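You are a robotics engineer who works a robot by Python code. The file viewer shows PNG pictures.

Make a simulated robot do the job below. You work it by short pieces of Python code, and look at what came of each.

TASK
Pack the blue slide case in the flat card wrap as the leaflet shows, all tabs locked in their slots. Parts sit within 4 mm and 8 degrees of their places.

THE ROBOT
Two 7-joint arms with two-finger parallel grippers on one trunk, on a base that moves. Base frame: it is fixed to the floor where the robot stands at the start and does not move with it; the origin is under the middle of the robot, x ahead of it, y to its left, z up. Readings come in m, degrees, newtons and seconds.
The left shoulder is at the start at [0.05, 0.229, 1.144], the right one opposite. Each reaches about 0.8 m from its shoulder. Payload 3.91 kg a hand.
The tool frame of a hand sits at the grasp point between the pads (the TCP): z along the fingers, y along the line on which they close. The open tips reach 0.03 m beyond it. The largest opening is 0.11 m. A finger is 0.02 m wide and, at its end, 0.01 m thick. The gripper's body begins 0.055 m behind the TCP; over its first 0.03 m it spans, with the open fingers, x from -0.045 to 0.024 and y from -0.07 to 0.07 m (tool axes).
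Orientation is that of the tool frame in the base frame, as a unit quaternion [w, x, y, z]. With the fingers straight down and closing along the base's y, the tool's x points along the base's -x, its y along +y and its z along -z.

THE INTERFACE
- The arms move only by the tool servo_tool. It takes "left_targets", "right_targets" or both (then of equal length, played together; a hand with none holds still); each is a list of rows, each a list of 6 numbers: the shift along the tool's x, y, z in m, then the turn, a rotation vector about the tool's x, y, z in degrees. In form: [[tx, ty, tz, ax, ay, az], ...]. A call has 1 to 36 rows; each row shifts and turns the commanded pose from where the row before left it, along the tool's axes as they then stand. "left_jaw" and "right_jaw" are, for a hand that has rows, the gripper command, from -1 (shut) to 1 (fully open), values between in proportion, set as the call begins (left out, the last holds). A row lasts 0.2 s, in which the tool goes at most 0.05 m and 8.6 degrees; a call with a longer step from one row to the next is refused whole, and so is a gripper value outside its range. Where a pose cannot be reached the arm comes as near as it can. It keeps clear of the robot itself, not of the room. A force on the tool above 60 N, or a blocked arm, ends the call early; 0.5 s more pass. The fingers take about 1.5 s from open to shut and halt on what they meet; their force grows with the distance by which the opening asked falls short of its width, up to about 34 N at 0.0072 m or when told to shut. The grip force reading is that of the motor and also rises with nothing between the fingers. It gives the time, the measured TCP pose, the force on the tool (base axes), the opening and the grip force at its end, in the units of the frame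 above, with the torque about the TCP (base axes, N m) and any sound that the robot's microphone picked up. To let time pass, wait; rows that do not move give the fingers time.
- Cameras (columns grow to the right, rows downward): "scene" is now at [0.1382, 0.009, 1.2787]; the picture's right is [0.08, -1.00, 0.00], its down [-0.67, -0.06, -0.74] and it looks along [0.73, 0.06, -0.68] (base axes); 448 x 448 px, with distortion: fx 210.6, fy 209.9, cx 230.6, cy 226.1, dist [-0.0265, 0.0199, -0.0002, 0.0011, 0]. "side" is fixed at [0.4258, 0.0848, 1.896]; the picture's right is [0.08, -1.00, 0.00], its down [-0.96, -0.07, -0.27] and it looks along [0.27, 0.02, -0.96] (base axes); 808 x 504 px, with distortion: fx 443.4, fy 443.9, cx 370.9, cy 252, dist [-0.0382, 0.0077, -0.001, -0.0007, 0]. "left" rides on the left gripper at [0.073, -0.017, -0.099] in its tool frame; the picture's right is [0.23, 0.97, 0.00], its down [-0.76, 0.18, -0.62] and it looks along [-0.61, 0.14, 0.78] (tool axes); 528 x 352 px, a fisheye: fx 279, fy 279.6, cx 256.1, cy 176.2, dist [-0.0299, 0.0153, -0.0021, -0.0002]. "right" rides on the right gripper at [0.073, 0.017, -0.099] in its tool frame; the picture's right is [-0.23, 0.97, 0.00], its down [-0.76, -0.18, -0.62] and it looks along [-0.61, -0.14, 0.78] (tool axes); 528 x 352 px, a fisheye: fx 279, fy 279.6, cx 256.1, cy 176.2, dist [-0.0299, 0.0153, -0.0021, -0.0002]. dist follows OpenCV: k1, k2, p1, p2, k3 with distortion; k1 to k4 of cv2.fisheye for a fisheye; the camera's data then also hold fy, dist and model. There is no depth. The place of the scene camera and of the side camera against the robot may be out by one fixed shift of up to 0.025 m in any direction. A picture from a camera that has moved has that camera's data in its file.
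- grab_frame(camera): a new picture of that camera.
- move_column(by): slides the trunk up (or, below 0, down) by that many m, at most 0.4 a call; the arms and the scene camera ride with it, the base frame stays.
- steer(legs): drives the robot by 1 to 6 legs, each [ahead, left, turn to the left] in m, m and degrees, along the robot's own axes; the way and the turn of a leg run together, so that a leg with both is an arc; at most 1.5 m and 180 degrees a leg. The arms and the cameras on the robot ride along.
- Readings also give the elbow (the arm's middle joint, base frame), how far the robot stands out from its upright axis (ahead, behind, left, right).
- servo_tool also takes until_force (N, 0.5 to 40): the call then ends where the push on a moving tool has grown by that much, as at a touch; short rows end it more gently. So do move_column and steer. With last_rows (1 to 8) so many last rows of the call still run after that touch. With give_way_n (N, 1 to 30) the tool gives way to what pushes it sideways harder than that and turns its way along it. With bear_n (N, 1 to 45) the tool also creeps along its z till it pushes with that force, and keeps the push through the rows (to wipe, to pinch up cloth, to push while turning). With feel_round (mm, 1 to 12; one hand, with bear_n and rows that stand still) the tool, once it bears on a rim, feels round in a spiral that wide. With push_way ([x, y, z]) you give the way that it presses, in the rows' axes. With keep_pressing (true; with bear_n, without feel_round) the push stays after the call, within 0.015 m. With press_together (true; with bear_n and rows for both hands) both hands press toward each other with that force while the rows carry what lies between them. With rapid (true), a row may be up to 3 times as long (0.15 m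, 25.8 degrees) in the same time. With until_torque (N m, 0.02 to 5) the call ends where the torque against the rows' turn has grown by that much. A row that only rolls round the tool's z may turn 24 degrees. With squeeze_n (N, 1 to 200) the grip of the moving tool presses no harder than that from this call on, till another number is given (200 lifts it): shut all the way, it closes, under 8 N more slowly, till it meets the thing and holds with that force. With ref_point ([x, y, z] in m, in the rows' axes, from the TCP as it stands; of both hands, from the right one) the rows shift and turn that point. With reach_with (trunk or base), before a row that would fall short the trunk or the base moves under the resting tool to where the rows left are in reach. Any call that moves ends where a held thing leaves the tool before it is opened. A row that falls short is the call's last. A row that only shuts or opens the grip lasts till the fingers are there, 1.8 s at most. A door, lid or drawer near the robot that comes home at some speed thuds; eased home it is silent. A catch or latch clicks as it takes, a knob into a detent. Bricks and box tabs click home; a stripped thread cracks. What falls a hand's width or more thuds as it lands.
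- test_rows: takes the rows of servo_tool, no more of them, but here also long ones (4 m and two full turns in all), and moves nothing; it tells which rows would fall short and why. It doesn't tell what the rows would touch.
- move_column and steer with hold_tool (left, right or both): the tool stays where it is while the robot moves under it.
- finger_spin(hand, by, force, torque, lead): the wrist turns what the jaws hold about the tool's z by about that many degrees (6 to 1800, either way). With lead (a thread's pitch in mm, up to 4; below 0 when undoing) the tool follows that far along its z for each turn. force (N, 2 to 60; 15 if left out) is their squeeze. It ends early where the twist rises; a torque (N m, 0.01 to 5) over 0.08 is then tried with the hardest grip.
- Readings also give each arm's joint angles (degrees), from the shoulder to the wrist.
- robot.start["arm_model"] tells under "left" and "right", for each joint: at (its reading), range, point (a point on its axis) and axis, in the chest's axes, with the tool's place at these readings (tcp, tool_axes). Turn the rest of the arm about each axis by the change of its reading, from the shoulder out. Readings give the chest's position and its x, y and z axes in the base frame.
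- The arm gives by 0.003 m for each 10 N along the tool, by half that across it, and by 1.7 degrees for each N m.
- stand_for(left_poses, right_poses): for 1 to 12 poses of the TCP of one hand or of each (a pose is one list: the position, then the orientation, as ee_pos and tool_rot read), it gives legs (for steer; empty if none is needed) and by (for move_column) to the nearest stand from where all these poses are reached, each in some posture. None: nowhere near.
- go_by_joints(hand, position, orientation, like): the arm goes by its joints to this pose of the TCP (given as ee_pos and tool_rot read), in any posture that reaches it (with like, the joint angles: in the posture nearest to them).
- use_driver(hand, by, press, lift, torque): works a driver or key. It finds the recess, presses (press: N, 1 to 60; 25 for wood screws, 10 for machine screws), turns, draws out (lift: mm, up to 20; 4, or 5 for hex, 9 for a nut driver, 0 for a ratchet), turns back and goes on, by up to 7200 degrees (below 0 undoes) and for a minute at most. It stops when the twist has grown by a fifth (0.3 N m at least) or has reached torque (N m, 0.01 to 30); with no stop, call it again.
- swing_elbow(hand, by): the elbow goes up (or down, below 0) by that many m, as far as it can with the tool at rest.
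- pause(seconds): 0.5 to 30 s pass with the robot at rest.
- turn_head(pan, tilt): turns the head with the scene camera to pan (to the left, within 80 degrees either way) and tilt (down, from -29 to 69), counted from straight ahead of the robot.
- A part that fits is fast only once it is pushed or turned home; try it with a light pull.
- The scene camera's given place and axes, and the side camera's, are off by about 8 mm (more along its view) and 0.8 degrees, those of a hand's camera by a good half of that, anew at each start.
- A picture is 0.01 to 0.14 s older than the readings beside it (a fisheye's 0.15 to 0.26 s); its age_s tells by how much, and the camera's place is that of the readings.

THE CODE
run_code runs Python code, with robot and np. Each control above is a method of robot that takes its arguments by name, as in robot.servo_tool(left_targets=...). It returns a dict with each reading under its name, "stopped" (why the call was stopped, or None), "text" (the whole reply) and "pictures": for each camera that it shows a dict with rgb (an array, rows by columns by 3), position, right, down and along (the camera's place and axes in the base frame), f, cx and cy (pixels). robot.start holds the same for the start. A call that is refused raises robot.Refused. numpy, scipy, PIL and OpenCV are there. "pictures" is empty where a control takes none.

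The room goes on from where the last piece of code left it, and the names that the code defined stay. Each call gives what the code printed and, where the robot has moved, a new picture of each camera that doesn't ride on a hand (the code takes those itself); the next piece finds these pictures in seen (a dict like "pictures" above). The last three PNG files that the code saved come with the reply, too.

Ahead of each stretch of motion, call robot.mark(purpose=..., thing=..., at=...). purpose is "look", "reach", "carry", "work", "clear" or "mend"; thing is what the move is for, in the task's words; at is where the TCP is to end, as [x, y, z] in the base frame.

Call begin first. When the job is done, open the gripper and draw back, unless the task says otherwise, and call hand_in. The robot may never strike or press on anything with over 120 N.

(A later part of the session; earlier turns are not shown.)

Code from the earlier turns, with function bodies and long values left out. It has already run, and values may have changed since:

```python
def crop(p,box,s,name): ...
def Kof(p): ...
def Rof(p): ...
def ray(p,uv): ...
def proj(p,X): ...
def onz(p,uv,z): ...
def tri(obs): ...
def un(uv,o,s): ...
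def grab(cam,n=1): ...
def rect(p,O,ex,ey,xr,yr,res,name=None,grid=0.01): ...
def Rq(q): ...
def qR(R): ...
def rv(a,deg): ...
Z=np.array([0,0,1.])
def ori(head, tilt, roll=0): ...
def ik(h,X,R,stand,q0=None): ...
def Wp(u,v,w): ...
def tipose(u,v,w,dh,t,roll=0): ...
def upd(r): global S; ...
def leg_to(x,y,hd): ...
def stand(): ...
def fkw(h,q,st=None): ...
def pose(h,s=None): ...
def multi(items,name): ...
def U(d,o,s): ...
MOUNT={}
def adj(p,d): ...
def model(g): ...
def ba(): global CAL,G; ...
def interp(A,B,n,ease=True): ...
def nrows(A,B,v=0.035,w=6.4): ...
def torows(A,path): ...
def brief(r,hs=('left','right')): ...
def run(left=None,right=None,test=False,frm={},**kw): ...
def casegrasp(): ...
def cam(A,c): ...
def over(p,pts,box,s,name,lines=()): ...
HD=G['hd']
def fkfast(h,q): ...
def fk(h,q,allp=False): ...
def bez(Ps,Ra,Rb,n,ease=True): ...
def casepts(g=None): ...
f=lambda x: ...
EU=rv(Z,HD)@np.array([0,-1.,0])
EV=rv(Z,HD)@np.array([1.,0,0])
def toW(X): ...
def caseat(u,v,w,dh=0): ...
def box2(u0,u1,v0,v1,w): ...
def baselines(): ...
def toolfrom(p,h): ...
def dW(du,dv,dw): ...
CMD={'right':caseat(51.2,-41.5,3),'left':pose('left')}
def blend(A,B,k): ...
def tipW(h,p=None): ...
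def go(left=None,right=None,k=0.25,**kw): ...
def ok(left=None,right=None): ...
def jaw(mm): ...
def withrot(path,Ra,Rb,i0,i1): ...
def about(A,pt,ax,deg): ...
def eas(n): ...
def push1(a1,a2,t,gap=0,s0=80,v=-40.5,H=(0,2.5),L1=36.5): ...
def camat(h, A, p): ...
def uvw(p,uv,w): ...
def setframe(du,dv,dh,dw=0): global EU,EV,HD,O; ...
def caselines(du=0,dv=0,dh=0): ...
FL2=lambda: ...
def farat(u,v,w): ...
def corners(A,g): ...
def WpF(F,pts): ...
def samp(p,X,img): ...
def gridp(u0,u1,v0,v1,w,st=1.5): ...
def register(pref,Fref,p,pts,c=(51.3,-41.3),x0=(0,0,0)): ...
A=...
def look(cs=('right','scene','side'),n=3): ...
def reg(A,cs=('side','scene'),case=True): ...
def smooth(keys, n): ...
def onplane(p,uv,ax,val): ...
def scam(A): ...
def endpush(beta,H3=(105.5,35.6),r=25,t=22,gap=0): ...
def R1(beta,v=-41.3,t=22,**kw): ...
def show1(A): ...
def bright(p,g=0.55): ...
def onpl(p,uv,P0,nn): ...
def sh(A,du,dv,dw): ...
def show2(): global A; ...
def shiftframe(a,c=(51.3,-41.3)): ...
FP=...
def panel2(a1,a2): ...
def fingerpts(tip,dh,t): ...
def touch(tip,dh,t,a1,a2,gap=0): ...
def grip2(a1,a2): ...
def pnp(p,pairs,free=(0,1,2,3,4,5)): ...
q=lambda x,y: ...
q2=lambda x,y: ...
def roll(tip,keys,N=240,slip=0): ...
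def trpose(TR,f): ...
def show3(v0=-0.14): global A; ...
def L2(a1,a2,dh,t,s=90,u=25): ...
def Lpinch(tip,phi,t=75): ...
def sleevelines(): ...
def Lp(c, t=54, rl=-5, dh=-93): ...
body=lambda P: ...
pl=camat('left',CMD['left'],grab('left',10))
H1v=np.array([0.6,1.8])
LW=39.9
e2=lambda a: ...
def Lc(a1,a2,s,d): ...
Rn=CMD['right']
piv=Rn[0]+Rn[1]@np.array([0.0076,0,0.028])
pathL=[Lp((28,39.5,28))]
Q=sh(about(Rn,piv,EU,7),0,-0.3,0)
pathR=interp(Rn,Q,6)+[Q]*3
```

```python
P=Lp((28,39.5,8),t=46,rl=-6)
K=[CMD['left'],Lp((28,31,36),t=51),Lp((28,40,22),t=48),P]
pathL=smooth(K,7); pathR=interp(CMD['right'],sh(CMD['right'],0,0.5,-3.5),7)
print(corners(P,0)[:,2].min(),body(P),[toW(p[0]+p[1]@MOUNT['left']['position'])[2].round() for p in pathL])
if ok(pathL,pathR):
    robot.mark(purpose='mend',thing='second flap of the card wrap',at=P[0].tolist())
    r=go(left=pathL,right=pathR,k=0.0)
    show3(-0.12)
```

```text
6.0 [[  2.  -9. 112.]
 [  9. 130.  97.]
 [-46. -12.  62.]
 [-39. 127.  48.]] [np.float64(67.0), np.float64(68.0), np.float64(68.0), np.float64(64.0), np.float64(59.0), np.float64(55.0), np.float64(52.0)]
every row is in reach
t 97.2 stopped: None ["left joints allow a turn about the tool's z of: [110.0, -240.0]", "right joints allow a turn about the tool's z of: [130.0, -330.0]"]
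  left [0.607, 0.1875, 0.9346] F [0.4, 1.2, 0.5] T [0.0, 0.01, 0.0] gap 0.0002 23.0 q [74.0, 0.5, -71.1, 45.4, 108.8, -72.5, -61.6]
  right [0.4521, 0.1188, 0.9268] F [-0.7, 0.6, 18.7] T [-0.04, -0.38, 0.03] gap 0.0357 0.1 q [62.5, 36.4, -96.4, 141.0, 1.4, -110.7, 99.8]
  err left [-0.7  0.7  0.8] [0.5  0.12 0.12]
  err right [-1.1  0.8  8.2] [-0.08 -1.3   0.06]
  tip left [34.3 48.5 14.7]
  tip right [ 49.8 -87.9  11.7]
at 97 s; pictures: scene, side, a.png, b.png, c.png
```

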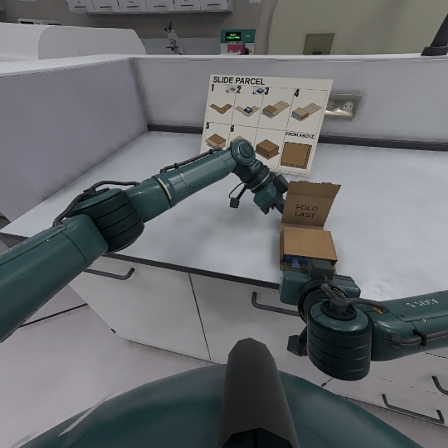

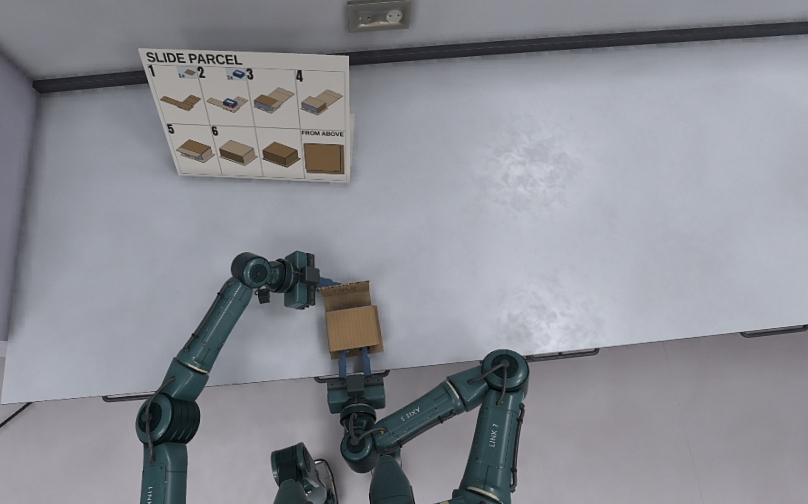

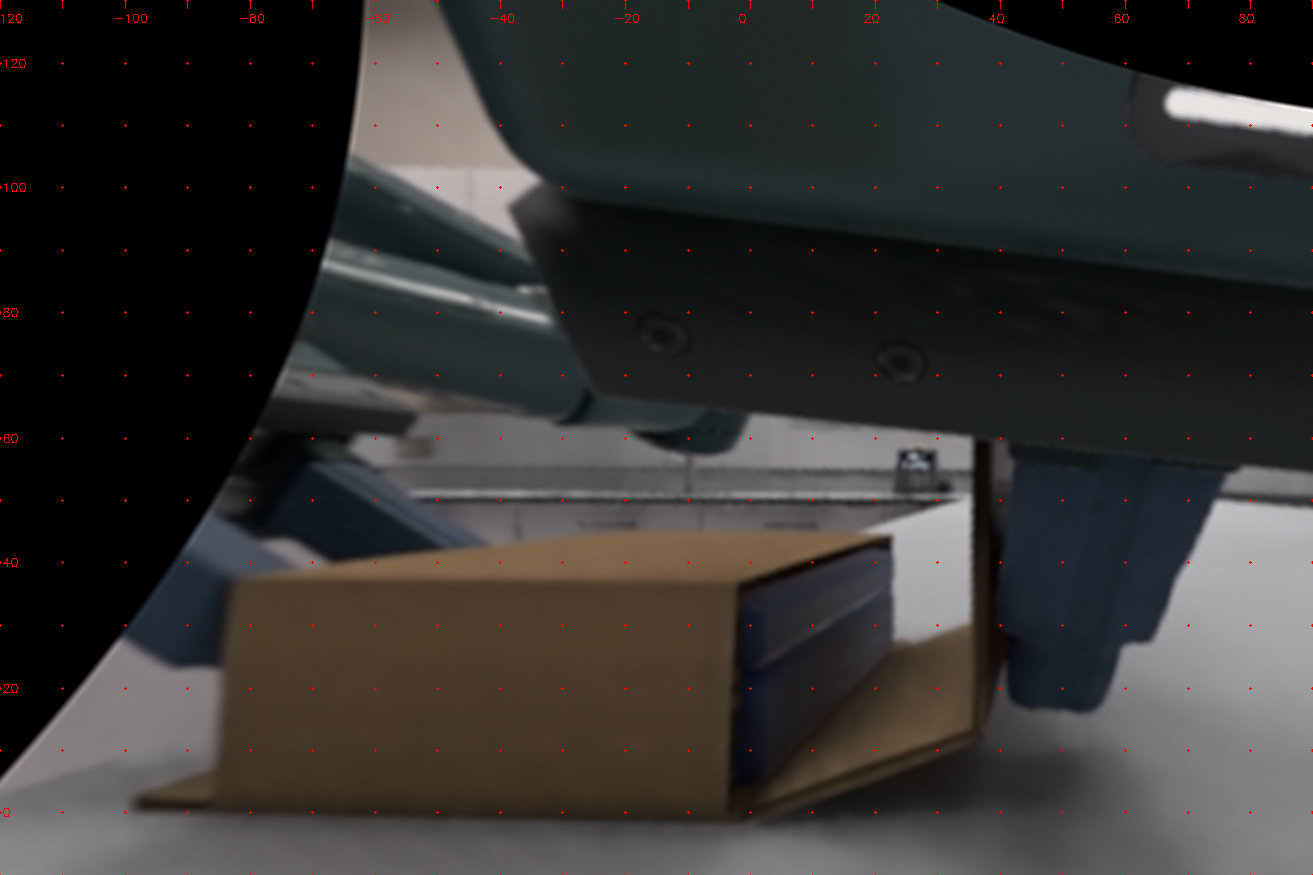

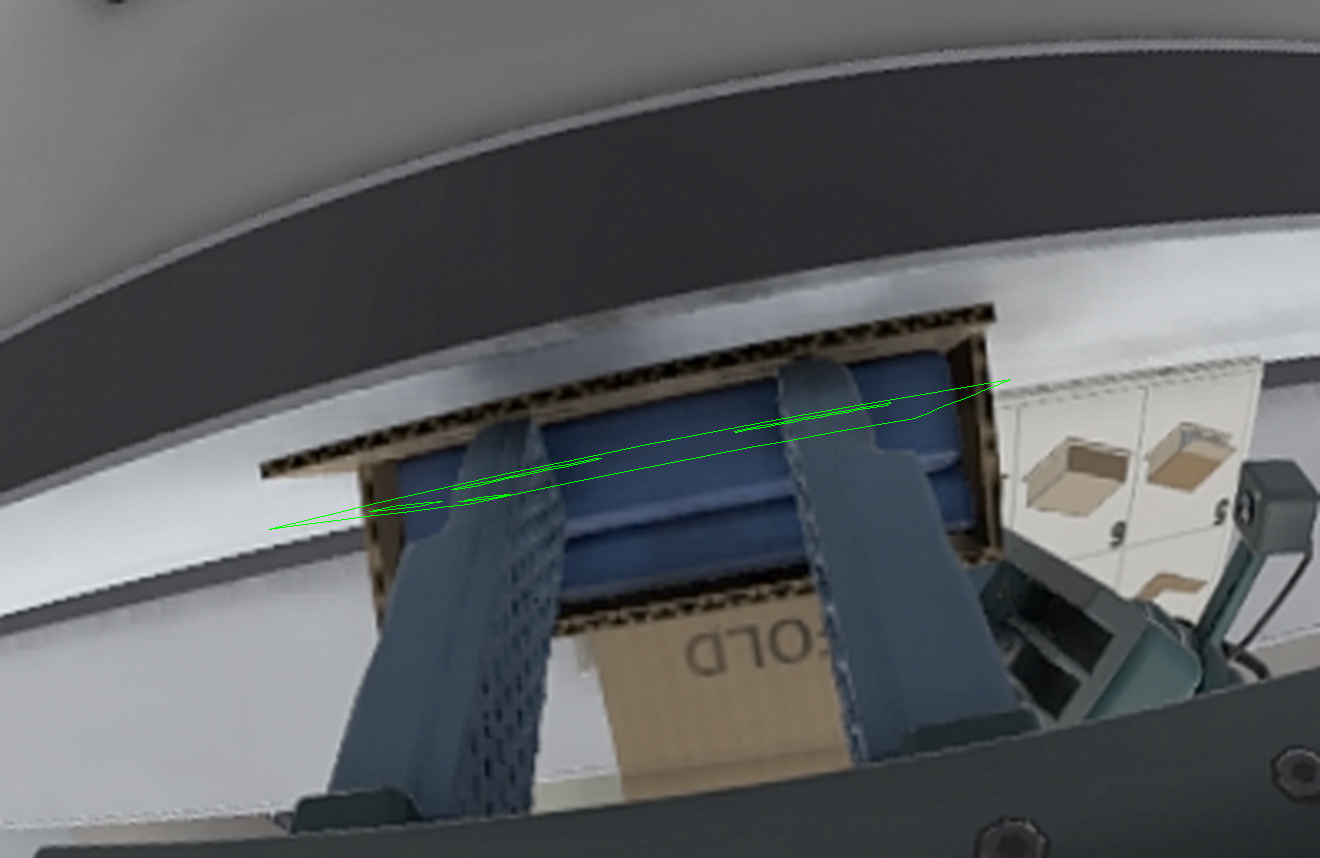

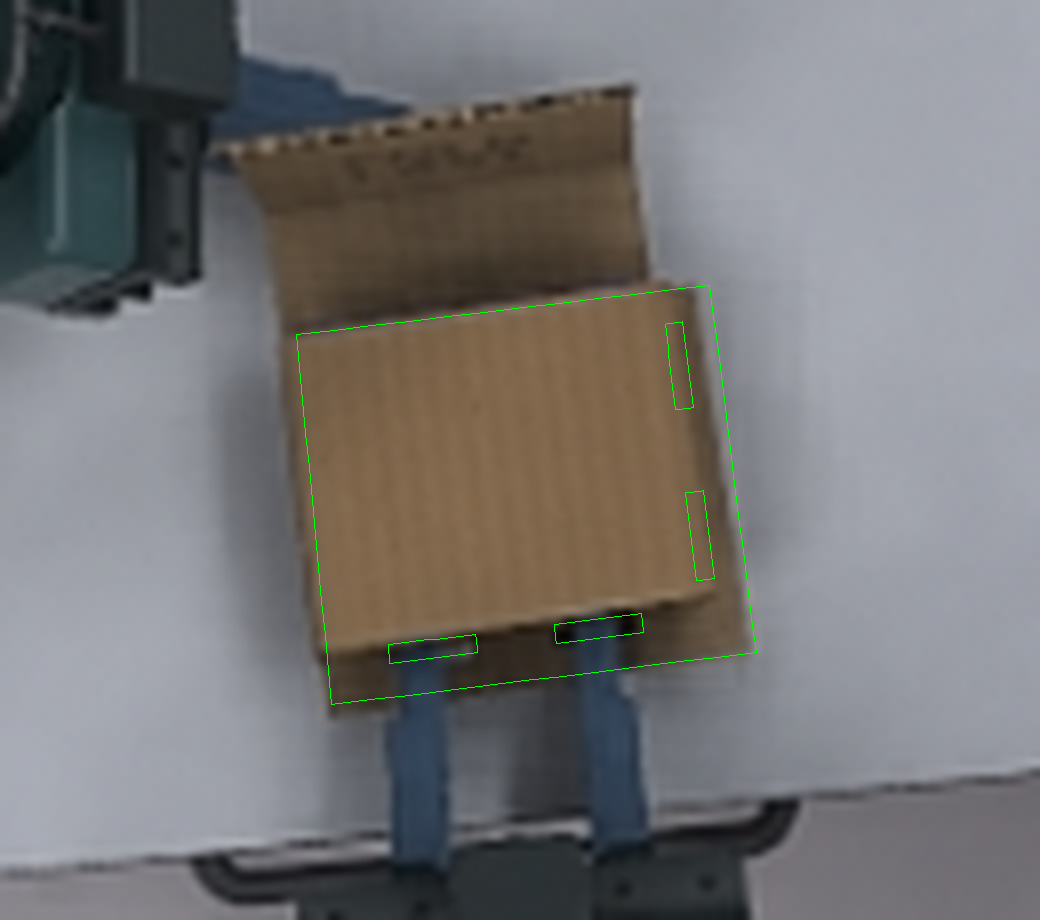

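```python
def Lw(a1,c=2.5,below=10,h1=(-1.2,0.8),t=None,rl=-6):
    p=np.array(h1)+LW*e2(a1); t=np.interp(a1,[19,90],[46,52]) if t is None else t
    return Lp((28,p[0]+1.2-below*np.tan(np.radians(-rl))-c,p[1]-below),t=t,rl=rl)
pathL=[Lp((28,37.3,5.5),t=46,rl=-6),Lw(20,2.0,8.5)]+[Lw(a,2.5,b) for a,b in ((24,9),(29,9.5),(35,10),(41,10),(47,10),(52,10),(55,10))]
pathL+=[pathL[-1]]*2
for p in pathL: print(corners(p,0)[0],corners(p,0)[:,2].min())
if ok(pathL):
    robot.mark(purpose='work',thing='second flap of the card wrap',at=pathL[-1][0].tolist())
    r=go(left=pathL,k=0.0,until_force=14)
    brief(r,['right']); show3(-0.12)
```

```text
[28.  36.8  5.6] 3.5
[28.  34.1  6. ] 3.9
[28.  32.5  8.1] 6.0
[28.  30.9 10.7] 8.6
[28.  28.6 13.7] 11.7
[28.  26.1 17. ] 14.9
[28.  23.2 20. ] 17.9
[28.  20.5 22.3] 20.2
[28.  18.8 23.5] 21.4
[28.  18.8 23.5] 21.4
[28.  18.8 23.5] 21.4
every row is in reach
t 99.6 stopped: None ["left joints allow a turn about the tool's z of: [110.0, -240.0]"]
  left [0.59, 0.1859, 0.9504] F [7.5, 1.7, 1.1] T [-0.02, -0.14, 0.17] gap 0.0002 23.6 q [72.2, 6.2, -69.6, 57.3, 108.4, -69.2, -55.9]
  err left [2.4 1.7 1.9] [-0.51 -0.13 -0.07]
  tip left [33.7 32.1 31.7]
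t 99.6 stopped: None ["left joints allow a turn about the tool's z of: [110.0, -240.0]"]
  right [0.4511, 0.1182, 0.9272] F [-3.7, -2.4, 18.1] T [-0.06, -0.39, 0.09] gap 0.0357 0.0 q [62.5, 36.5, -96.5, 141.2, 1.4, -110.8, 99.8]
at 100 s; pictures: scene, side, a.png, b.png, c.png
```

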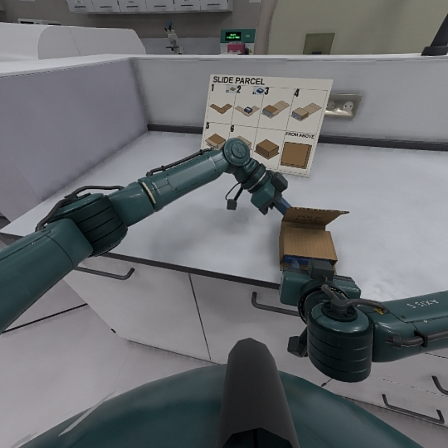

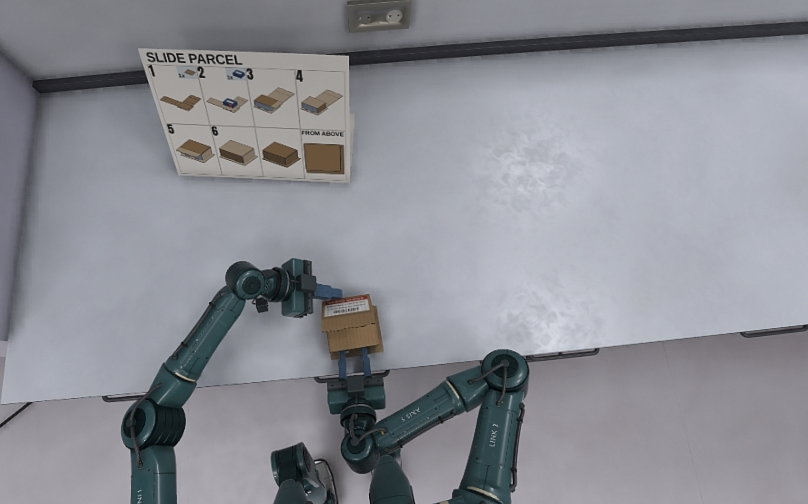

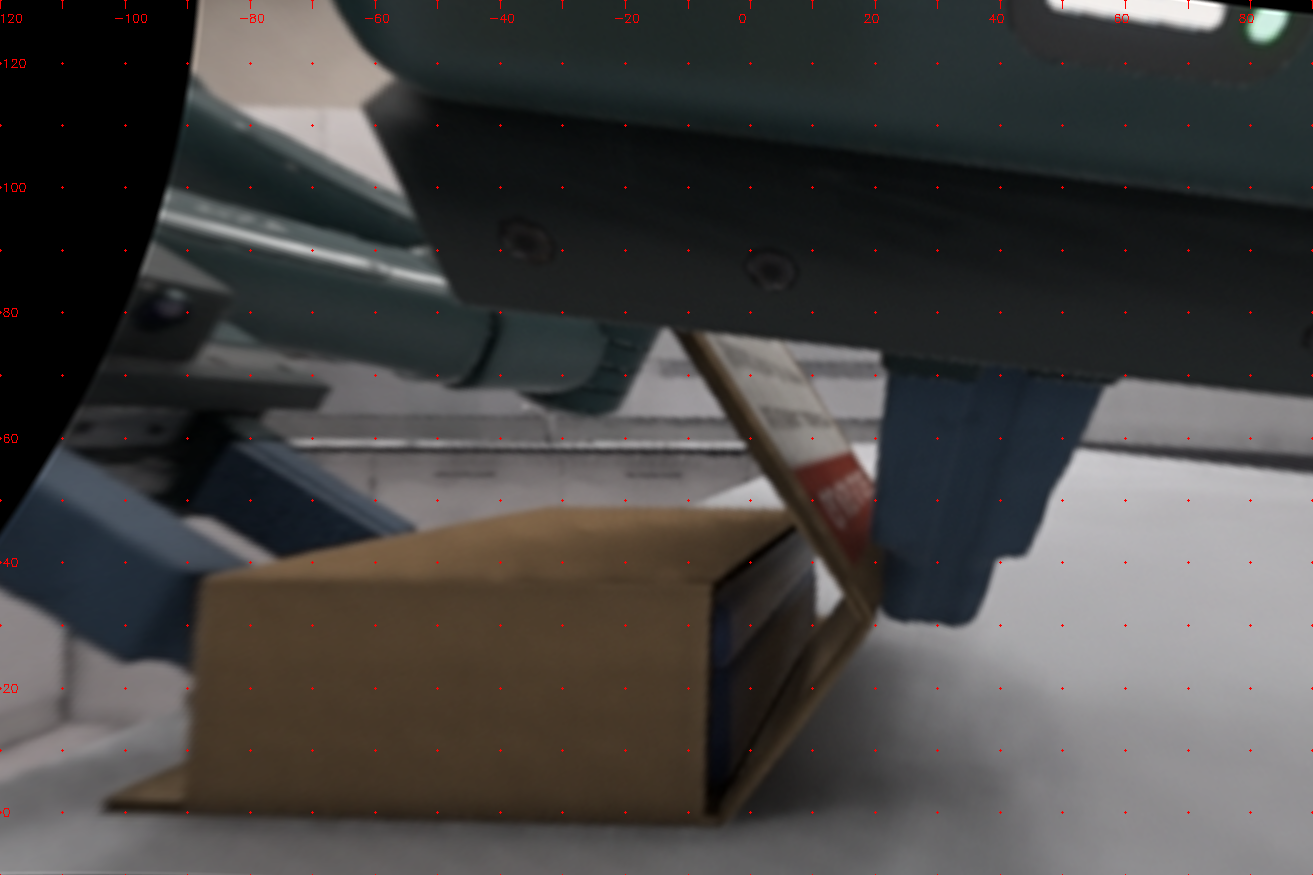

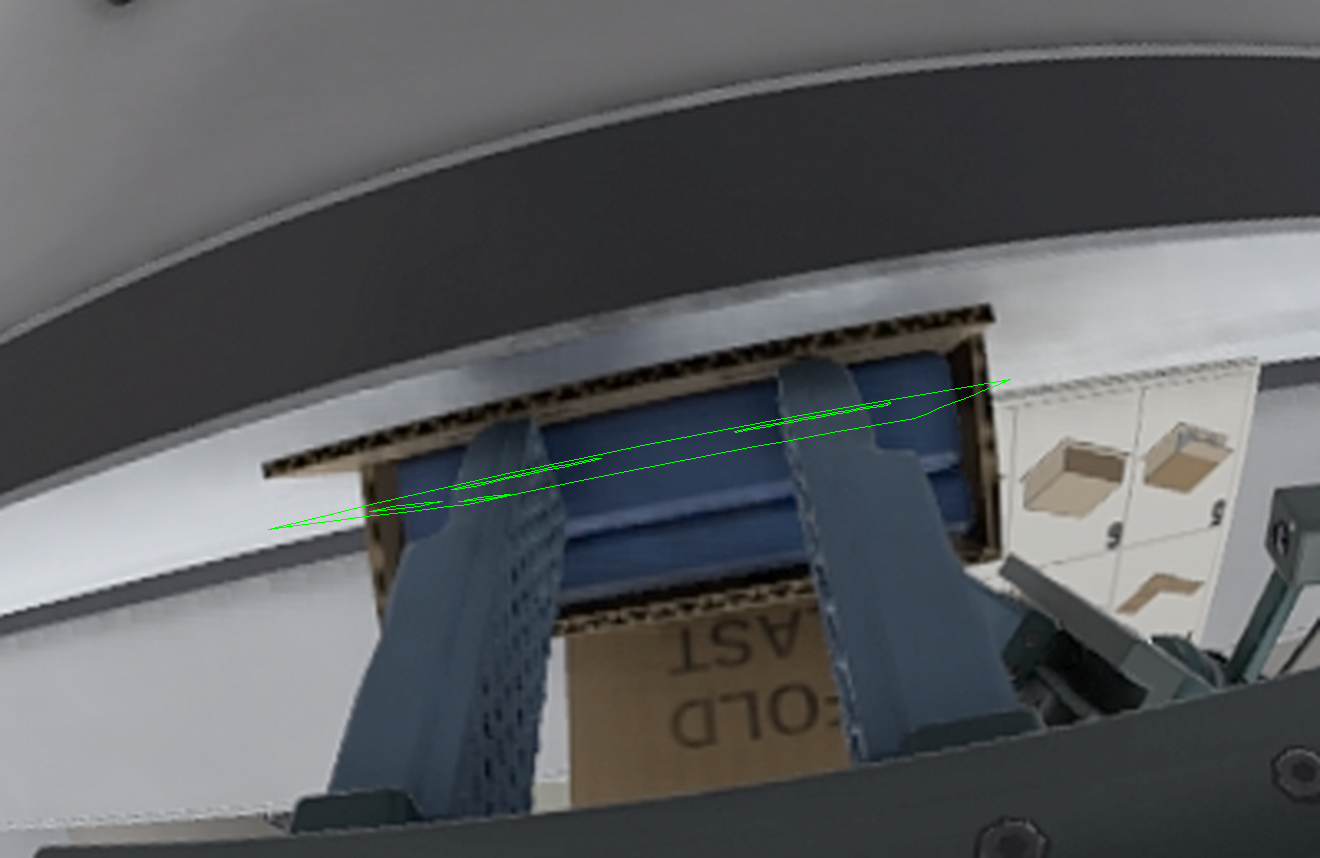

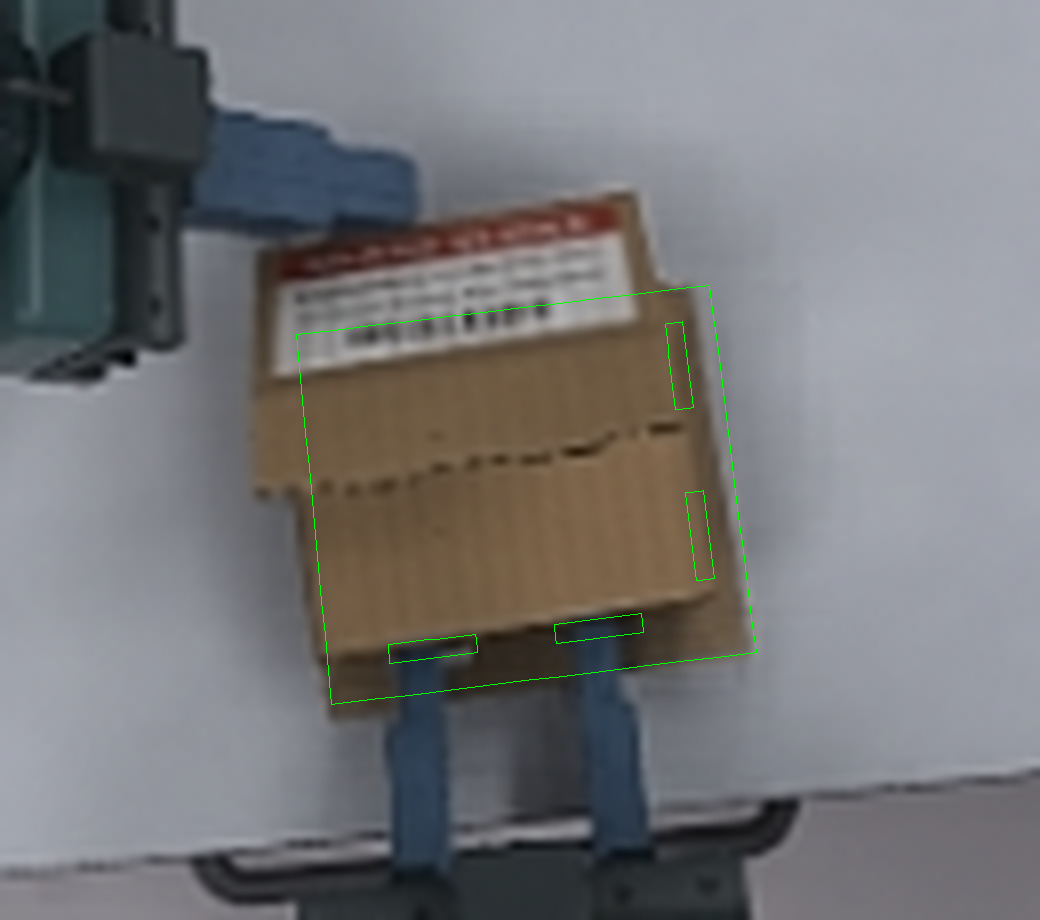

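```python
print(FP.shape,np.unique(FP[:,2])[:14],np.unique(FP[:,1]))
pl=camat('left',CMD['left'],A['left']); X,R=CMD['left']
def toolpt(v,w,x=9.6):
    o=R.T@(pl['position']-X)*1000; p=R.T@(Wp(0,v,w)-X)*1000; d=p-o; return (o+d*(x-o[0])/d[0]).round(1)
for vw in [(44.3,41.3),(39.3,41),(37,33),(33,29.9),(25,30.5),(21.3,34),(21.3,41.5),(19.8,42.5),(20.5,55),(22,69)]: print(vw,toolpt(*vw))
rect(bright(pl,0.55),X+R@np.array([0.0096,0,0]),R[:,1],-R[:,2],(-0.04,0.035),(-0.04,0.02),0.00006,'a.png')
```

```text
(584, 3) [-45.  -44.5 -44.  -43.5 -43.  -42.5 -42.  -41.5 -41.  -40.5 -40.  -39.5 -39.  -38.5] [-14.   -9.5  -8.    8.    9.5  14. ]
(44.3, 41.3) [ 9.6 13.6  0.6]
(39.3, 41) [9.6 8.6 2.2]
(37, 33) [ 9.6  9.5 20.5]
(33, 29.9) [ 9.6  6.1 29.6]
(25, 30.5) [ 9.6 -3.9 30. ]
(21.3, 34) [ 9.6 -9.3 21.7]
(21.3, 41.5) [  9.6 -10.6   4.7]
(19.8, 42.5) [  9.6 -12.4   3. ]
(20.5, 55) [  9.6 -13.2 -18.7]
(22, 69) [  9.6 -13.4 -37. ]
at 100 s; pictures: a.png
```

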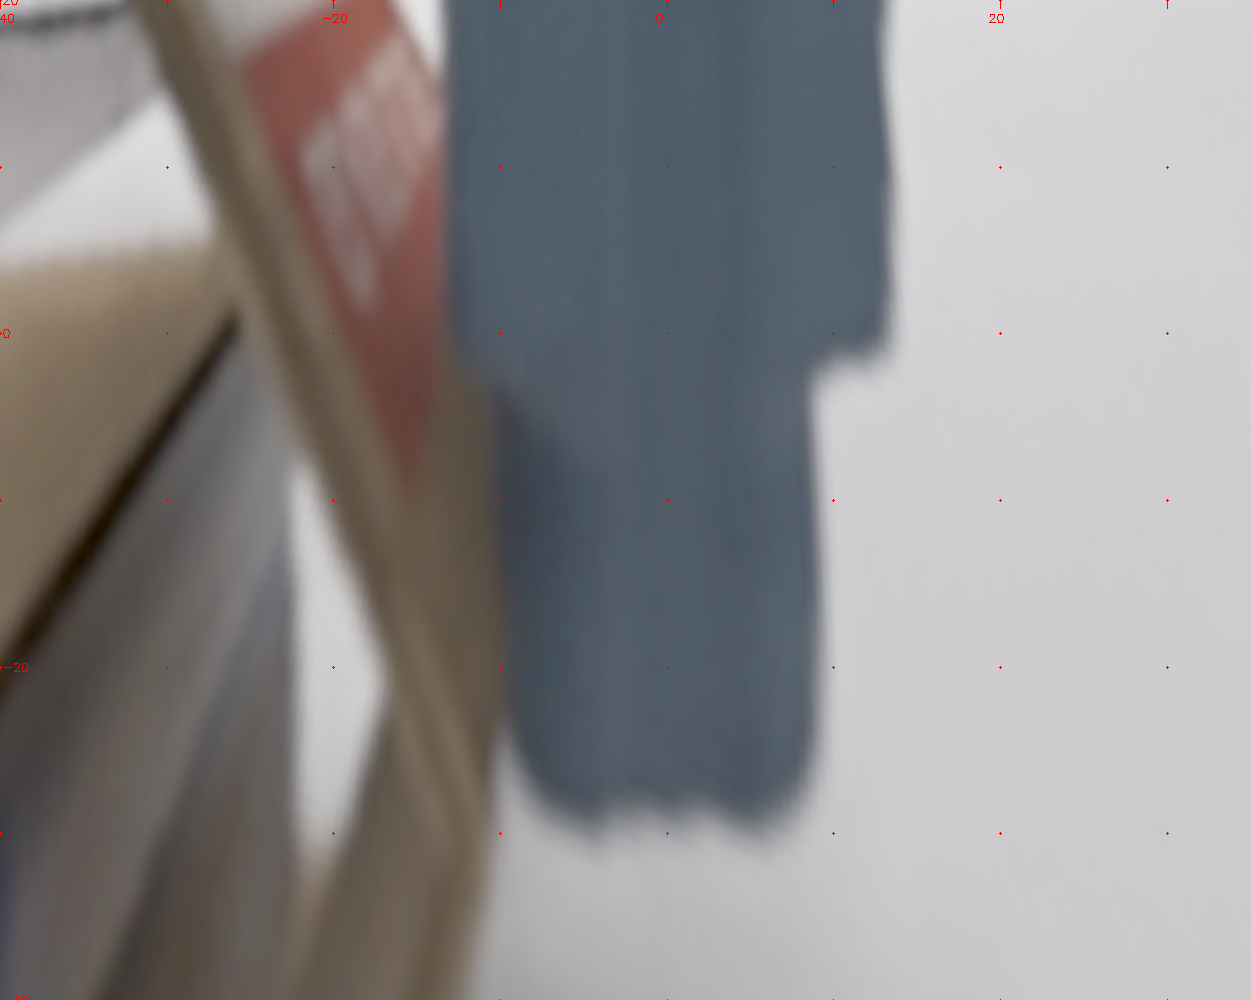

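```python
def Ln(a1,rl,d,t,h1=(-5.3,-0.9),u=28,ex=0):
    k=np.array(h1)+LW*e2(a1)+(1.0-ex)*e2(rl); c=k-d*e2(90+rl); return Lp((u,c[0],c[1]),t=t,rl=rl,dh=np.interp(a1,[52,90],[-93,-91]))
print(corners(Ln(52,-6,7,49),0)[0],corners(CMD['left'],0)[0])
pathL=[Ln(52+38*f,-6+34*f,7+7*f**2,49+2*f,u=28+3*f,ex=0.7*f) for f in eas(9)]; pathL+=[pathL[-1]]*3
print(body(pathL[-1]),toW(pathL[-1][0]+pathL[-1][1]@MOUNT['left']['position']))
if ok(pathL):
    robot.mark(purpose='work',thing='second flap of the card wrap',at=pathL[-1][0].tolist())
    r=go(left=pathL,k=0.0,until_force=16)
    brief(r,['right']); show3(-0.15)
```

```text
[28.  19.  23.5] [28.  18.8 23.5]
[[ -2. -96.  83.]
 [  1.  27. 149.]
 [-45. -71.  36.]
 [-43.  53. 102.]] [-109.5563  -17.953    52.6839]
every row is in reach
t 102.3 stopped: None ["left joints allow a turn about the tool's z of: [120.0, -250.0]"]
  left [0.5554, 0.1779, 0.9611] F [4.5, 5.2, 9.5] T [-0.1, -0.12, 0.11] gap 0.0002 23.6 q [69.2, 21.4, -76.9, 92.4, 81.4, -40.2, -47.7]
  err left [1.4 2.3 7.1] [-0.7  -0.34  0.28]
  tip left [35.4  8.4 45.2]
t 102.3 stopped: None ["left joints allow a turn about the tool's z of: [120.0, -250.0]"]
  right [0.4493, 0.1185, 0.9274] F [-4.4, -1.6, 17.2] T [-0.03, -0.35, 0.12] gap 0.0357 0.0 q [62.5, 36.5, -96.4, 141.3, 1.5, -110.8, 99.8]
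at 102 s; pictures: scene, side, a.png, b.png, c.png
```

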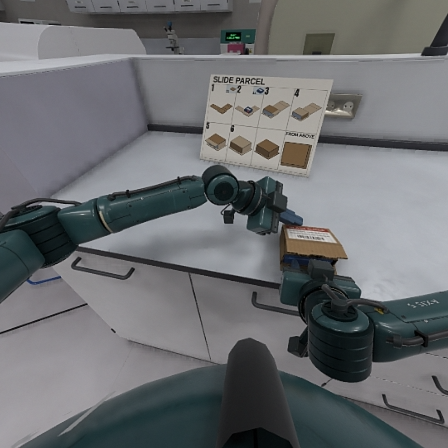

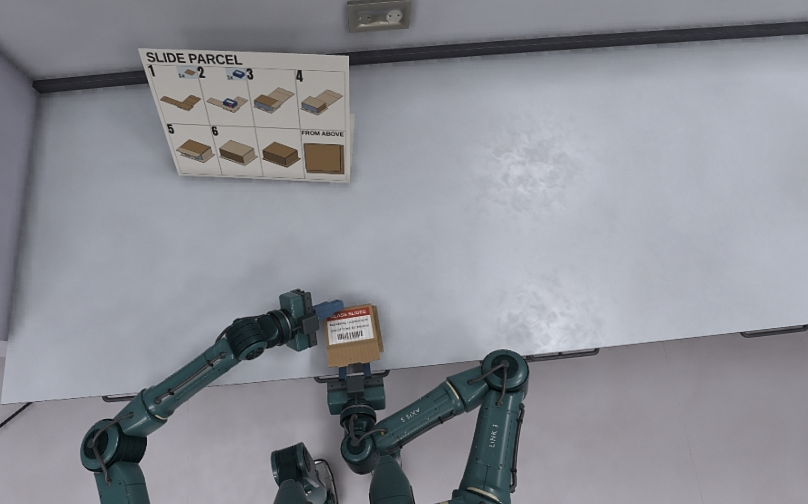

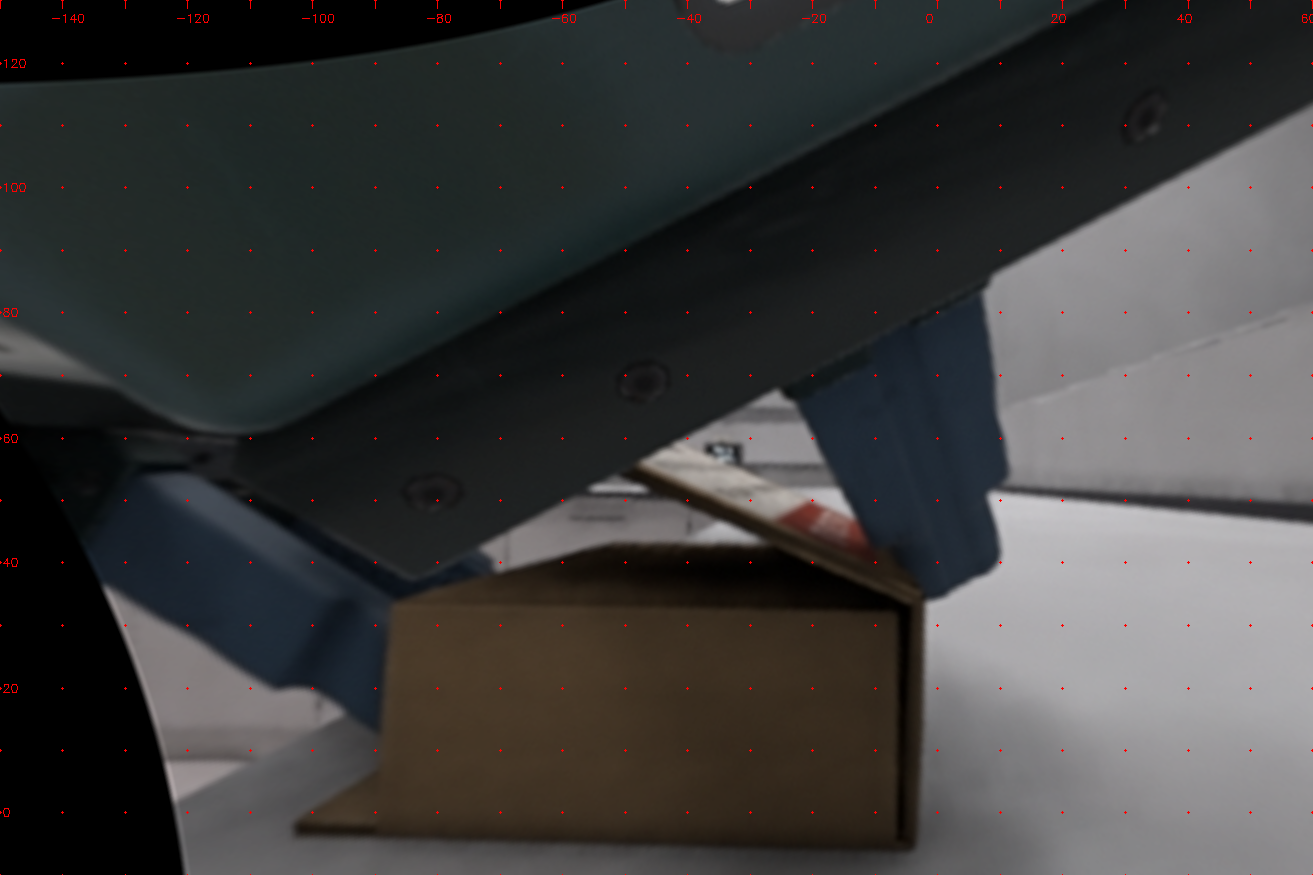

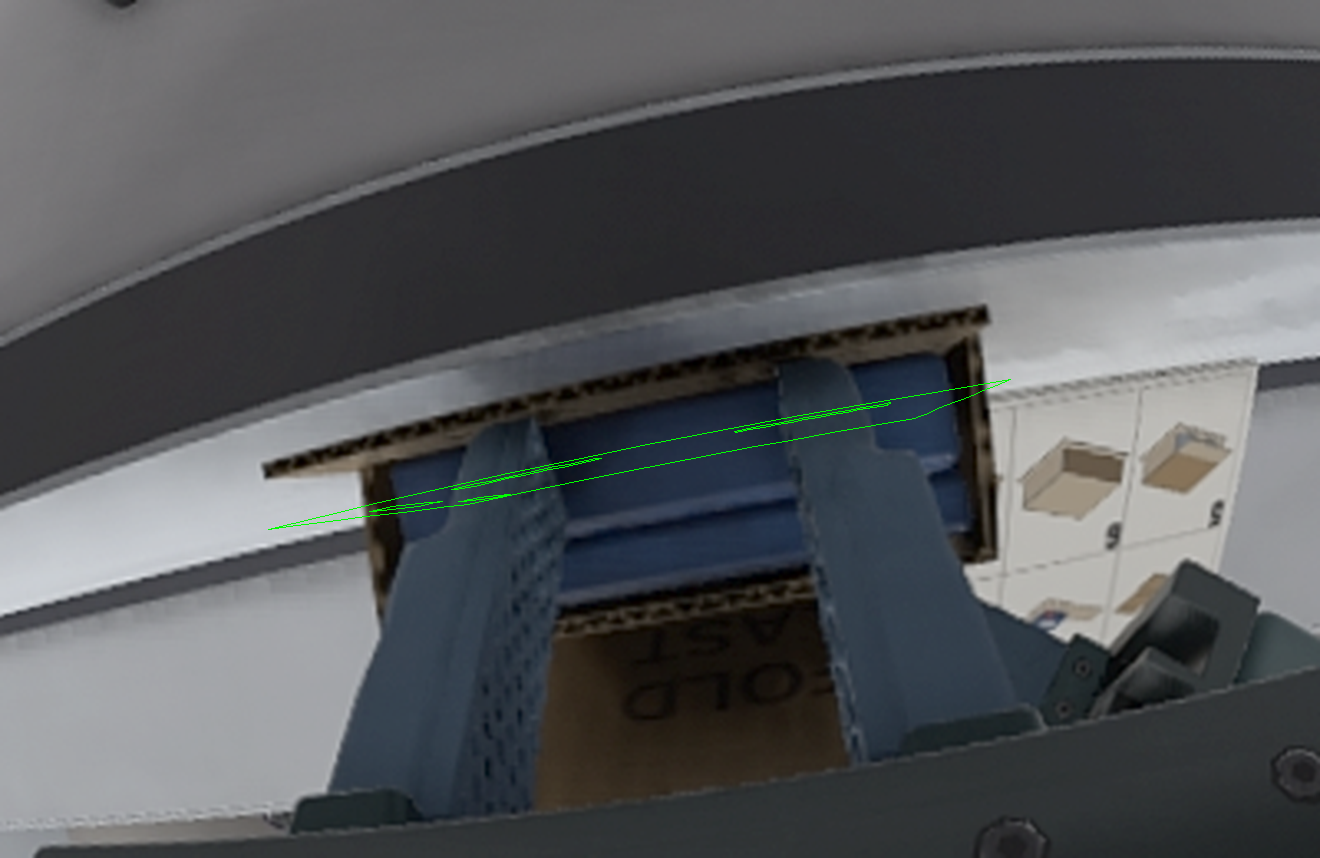

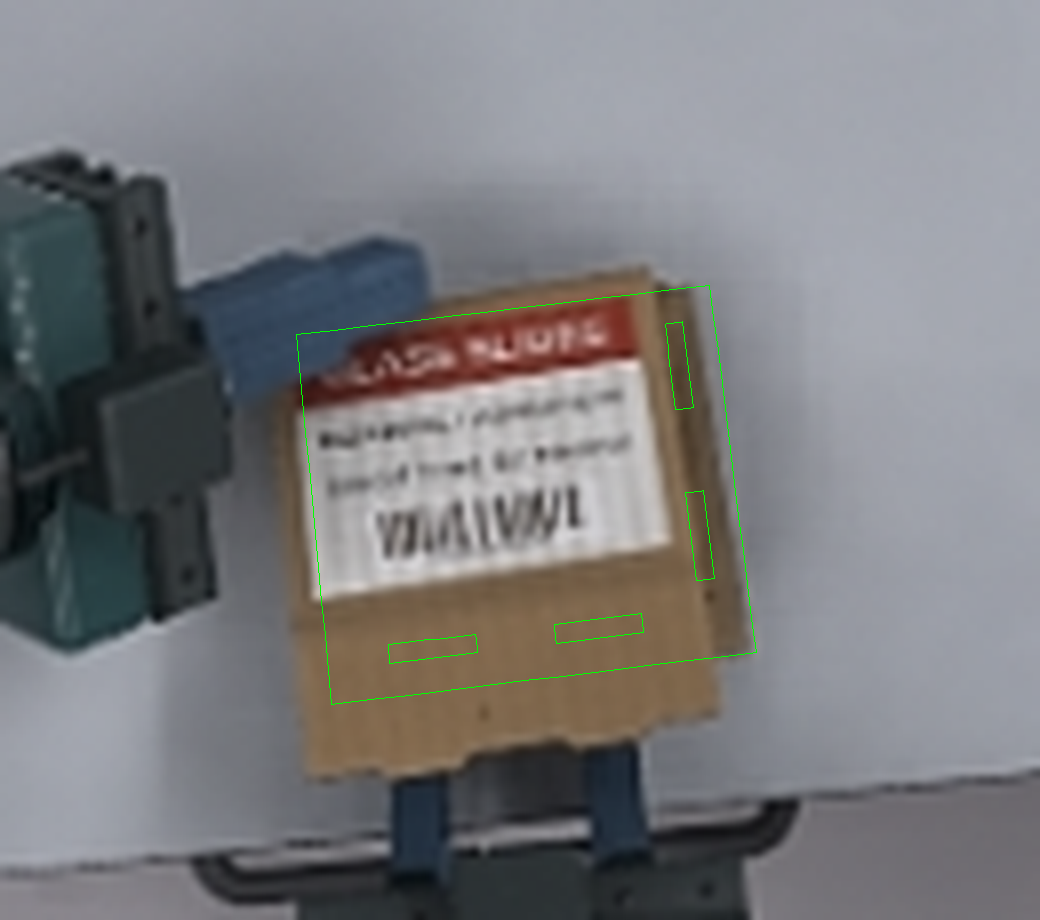

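```python
ps=cam(A,'side'); px=lambda x,y:(290+(x+.5)/8-.5,270+(y+.5)/8-.5)
for w in (80,88,96): print(w,[uvw(ps,px(*q),w) for q in ((307,778),(720,713),(420,778),(610,746))])
print([uvw(ps,px(*q),41) for q in ((650,267),(440,297))],[uvw(ps,px(*q),79) for q in ((292,628),(700,567))])
pl=cam(A,'left'); rect(bright(pl,0.7),Wp(0,0,0),EV,Z,(-0.12,0.02),(-0.01,0.08),0.00011,'a.png')
def R2(beta,H3=(-88.5,39.3),r=24,t=22,u=50,gap=0):
    b=np.radians(beta); tt=np.radians(t); e=np.array([-np.cos(b),-np.sin(b)]); m=np.array([-np.sin(b),np.cos(b)])
    p=np.array(H3)+r*e+(1.0+gap)*m+9.6*np.array([-np.cos(tt),-np.sin(tt)]); return tipose(u,p[0],p[1],0,t)
print(tipW('right',CMD['right']))
K=[CMD['right'],tipose(50,-93,16,0,55),tipose(50,-116,24,0,43),tipose(50,-141,52,0,27),tipose(50,-141,95,0,22),tipose(50,-127,106,0,22),tipose(50,-113,97,0,22)]
pathR=smooth(K,16)
def hullR(p): return np.array([toW(p[0]+p[1]@np.array([x,0,z])/1000)[1:] for x,z in [(-9.6,z) for z in range(30,-56,-3)]+[(x,-55) for x in range(-45,-9,3)]+[(x,30) for x in range(-9,10,3)]])
for p in pathR: print(tipW('right',p),np.linalg.norm(hullR(p)-[-122,88],axis=1).min().round(1))
print(np.linalg.norm(np.array(torows(CMD['right'],pathR))[:,3:],axis=1).round(1))
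ok(right=pathR+[R2(b) for b in (10,30,50,70,90)])
```

```text
80 [array([  -1.9, -119.4,   80. ]), array([ 102.1, -116. ,   80. ]), array([  26. , -122.7,   80. ]), array([  73.8, -120.7,   80. ])]
88 [array([  -1.2, -119.7,   88. ]), array([ 101.8, -116.3,   88. ]), array([  26.5, -123. ,   88. ]), array([  73.9, -120.9,   88. ])]
96 [array([  -0.5, -119.9,   96. ]), array([ 101.6, -116.6,   96. ]), array([  27. , -123.2,   96. ]), array([  73.9, -121.2,   96. ])]
[array([99.,  4., 41.]), array([42.1,  2.7, 41. ])] [array([ -2.2, -82.3,  79. ]), array([101.6, -79.6,  79. ])]
[ 50.9 -87.3   2.9]
[ 50.6 -88.7   7.6] 13.2
[ 50.2 -91.3  13.6] 17.5
[ 50.  -97.4  18.3] 22.9
[  50.  -107.6   21.4] 29.1
[  50.  -118.8   25.4] 29.7
[  50.  -128.2   32.6] 28.5
[  50.  -135.6   42.4] 25.9
[  50.  -141.6   53.7] 23.3
[  50.  -144.8   66.1] 20.4
[  50.  -145.8   78.1] 16.2
[  50.  -143.7   89.3] 13.8
[  50.  -137.9   99.2] 16.4
[  50.  -129.9  105.4] 19.1
[  50.  -122.7  104.9] 16.0
[  50.  -117.1  100.9] 10.1
[  50. -113.   97.] 5.7
[0.8 1.1 3.2 5.1 5.4 5.  5.2 4.8 1.4 1.4 1.3 0.7 0.  0.  0.  0. ]
right hand would fall short: row 5, 6 (row 5: joint 4 at its end (1 is at the shoulder); short by 0.012 m and 5.0 degrees; another posture of the arm reaches the last pose; with reach_with the robot looks for a place from which the rows are in reach)
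at 102 s; pictures: scene, side, a.png
```

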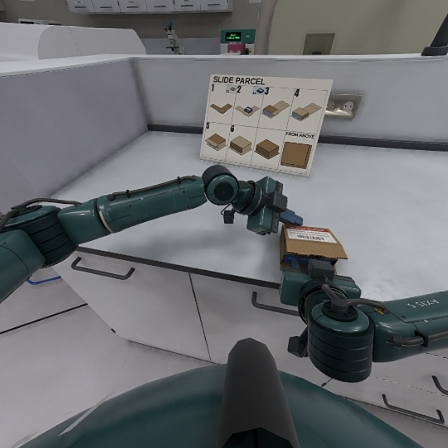

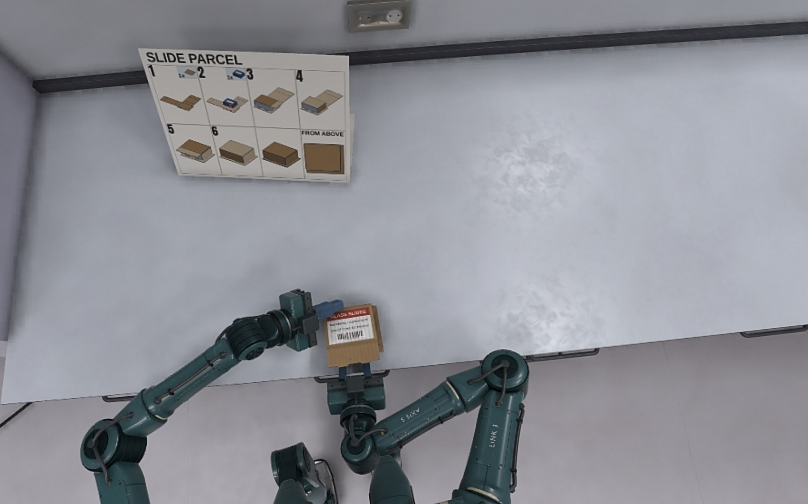

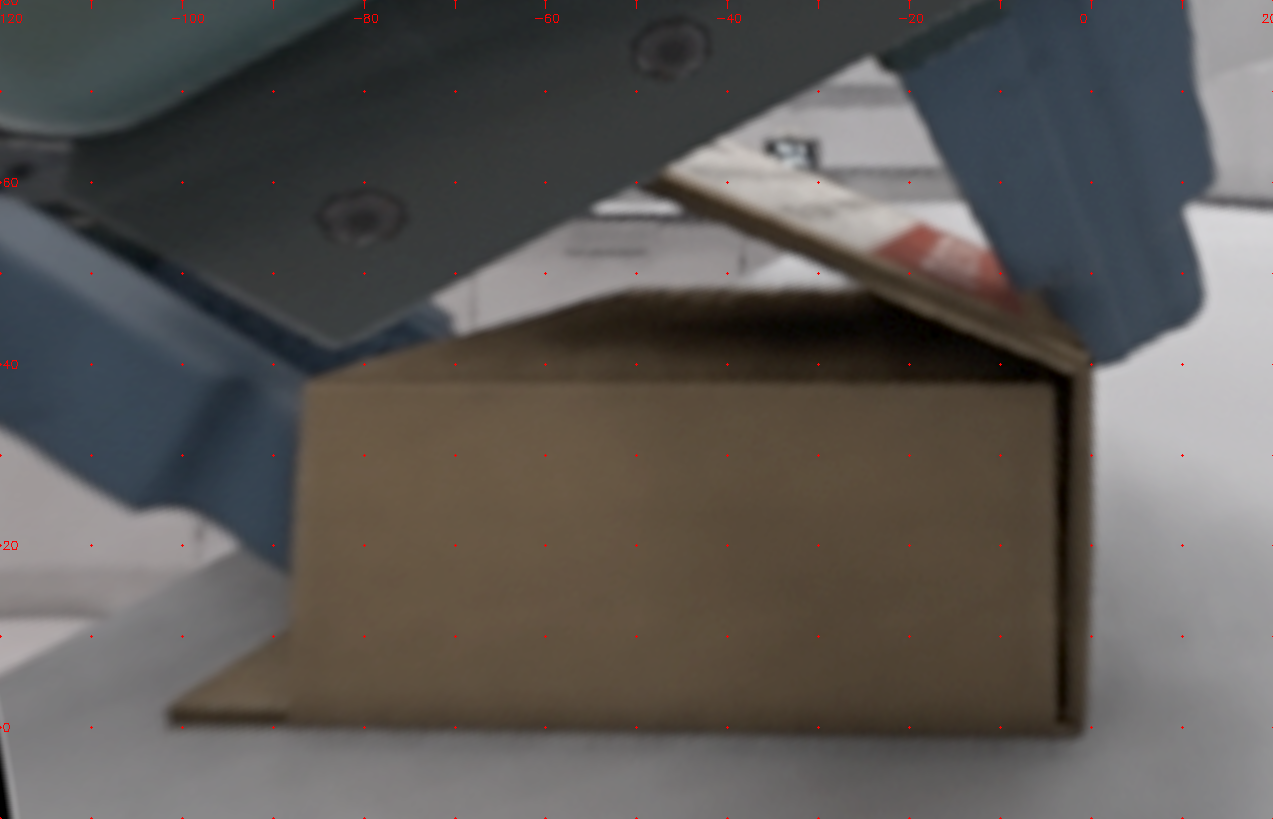

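```python
shiftframe(np.array([-1.0,-1.8,1.4])); print(HD,tipW('right',CMD['right']))
K=[CMD['right'],tipose(51,-90,15,-2.5,54),tipose(51,-102,19,-2,44),tipose(51,-123,30,-1,31),tipose(51,-140,58,0,23),tipose(51,-141,95,0,22),tipose(51,-127,107,0,22),tipose(51,-113,99,0,22)]
pathR=smooth(K,16)
for p in pathR: print(tipW('right',p),np.linalg.norm(hullR(p)-[-123,86],axis=1).min().round(1))
print(np.linalg.norm(np.array(torows(CMD['right'],pathR))[:,3:],axis=1).round(1))
L1=sh(CMD['left'],-1.5,0,-3); pathL=interp(CMD['left'],L1,2)+[L1]*14
ok(left=pathL+[L1]*5,right=pathR+[R2(b) for b in (10,30,50,70,90)])
```

```text
12.883937544433106 [ 50.8 -85.5   2.9]
[ 50.9 -86.5   7.5] 10.8
[ 51.  -88.8  13.3] 14.9
[ 51.  -95.6  17.2] 19.1
[  51.  -106.    20.6] 21.2
[  51.  -116.5   25.8] 19.9
[  51.  -125.8   33.2] 19.2
[  51.  -132.6   43.1] 18.5
[  51.  -138.3   54.1] 17.3
[  51.  -142.4   66.1] 16.0
[  51.  -144.4   78.2] 13.2
[  51.  -143.2   89.6] 13.4
[  51.  -137.9   99.9] 18.4
[  51.  -130.2  106.3] 21.5
[  51.  -123.   106.2] 18.8
[  51.  -117.2  102.6] 13.4
[  51. -113.   99.] 9.8
[1.1 1.5 5.6 7.2 6.4 5.4 3.  3.  1.2 0.3 0.3 0.1 0.  0.  0.  0. ]
every row is in reach
at 102 s; pictures: scene, side
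```

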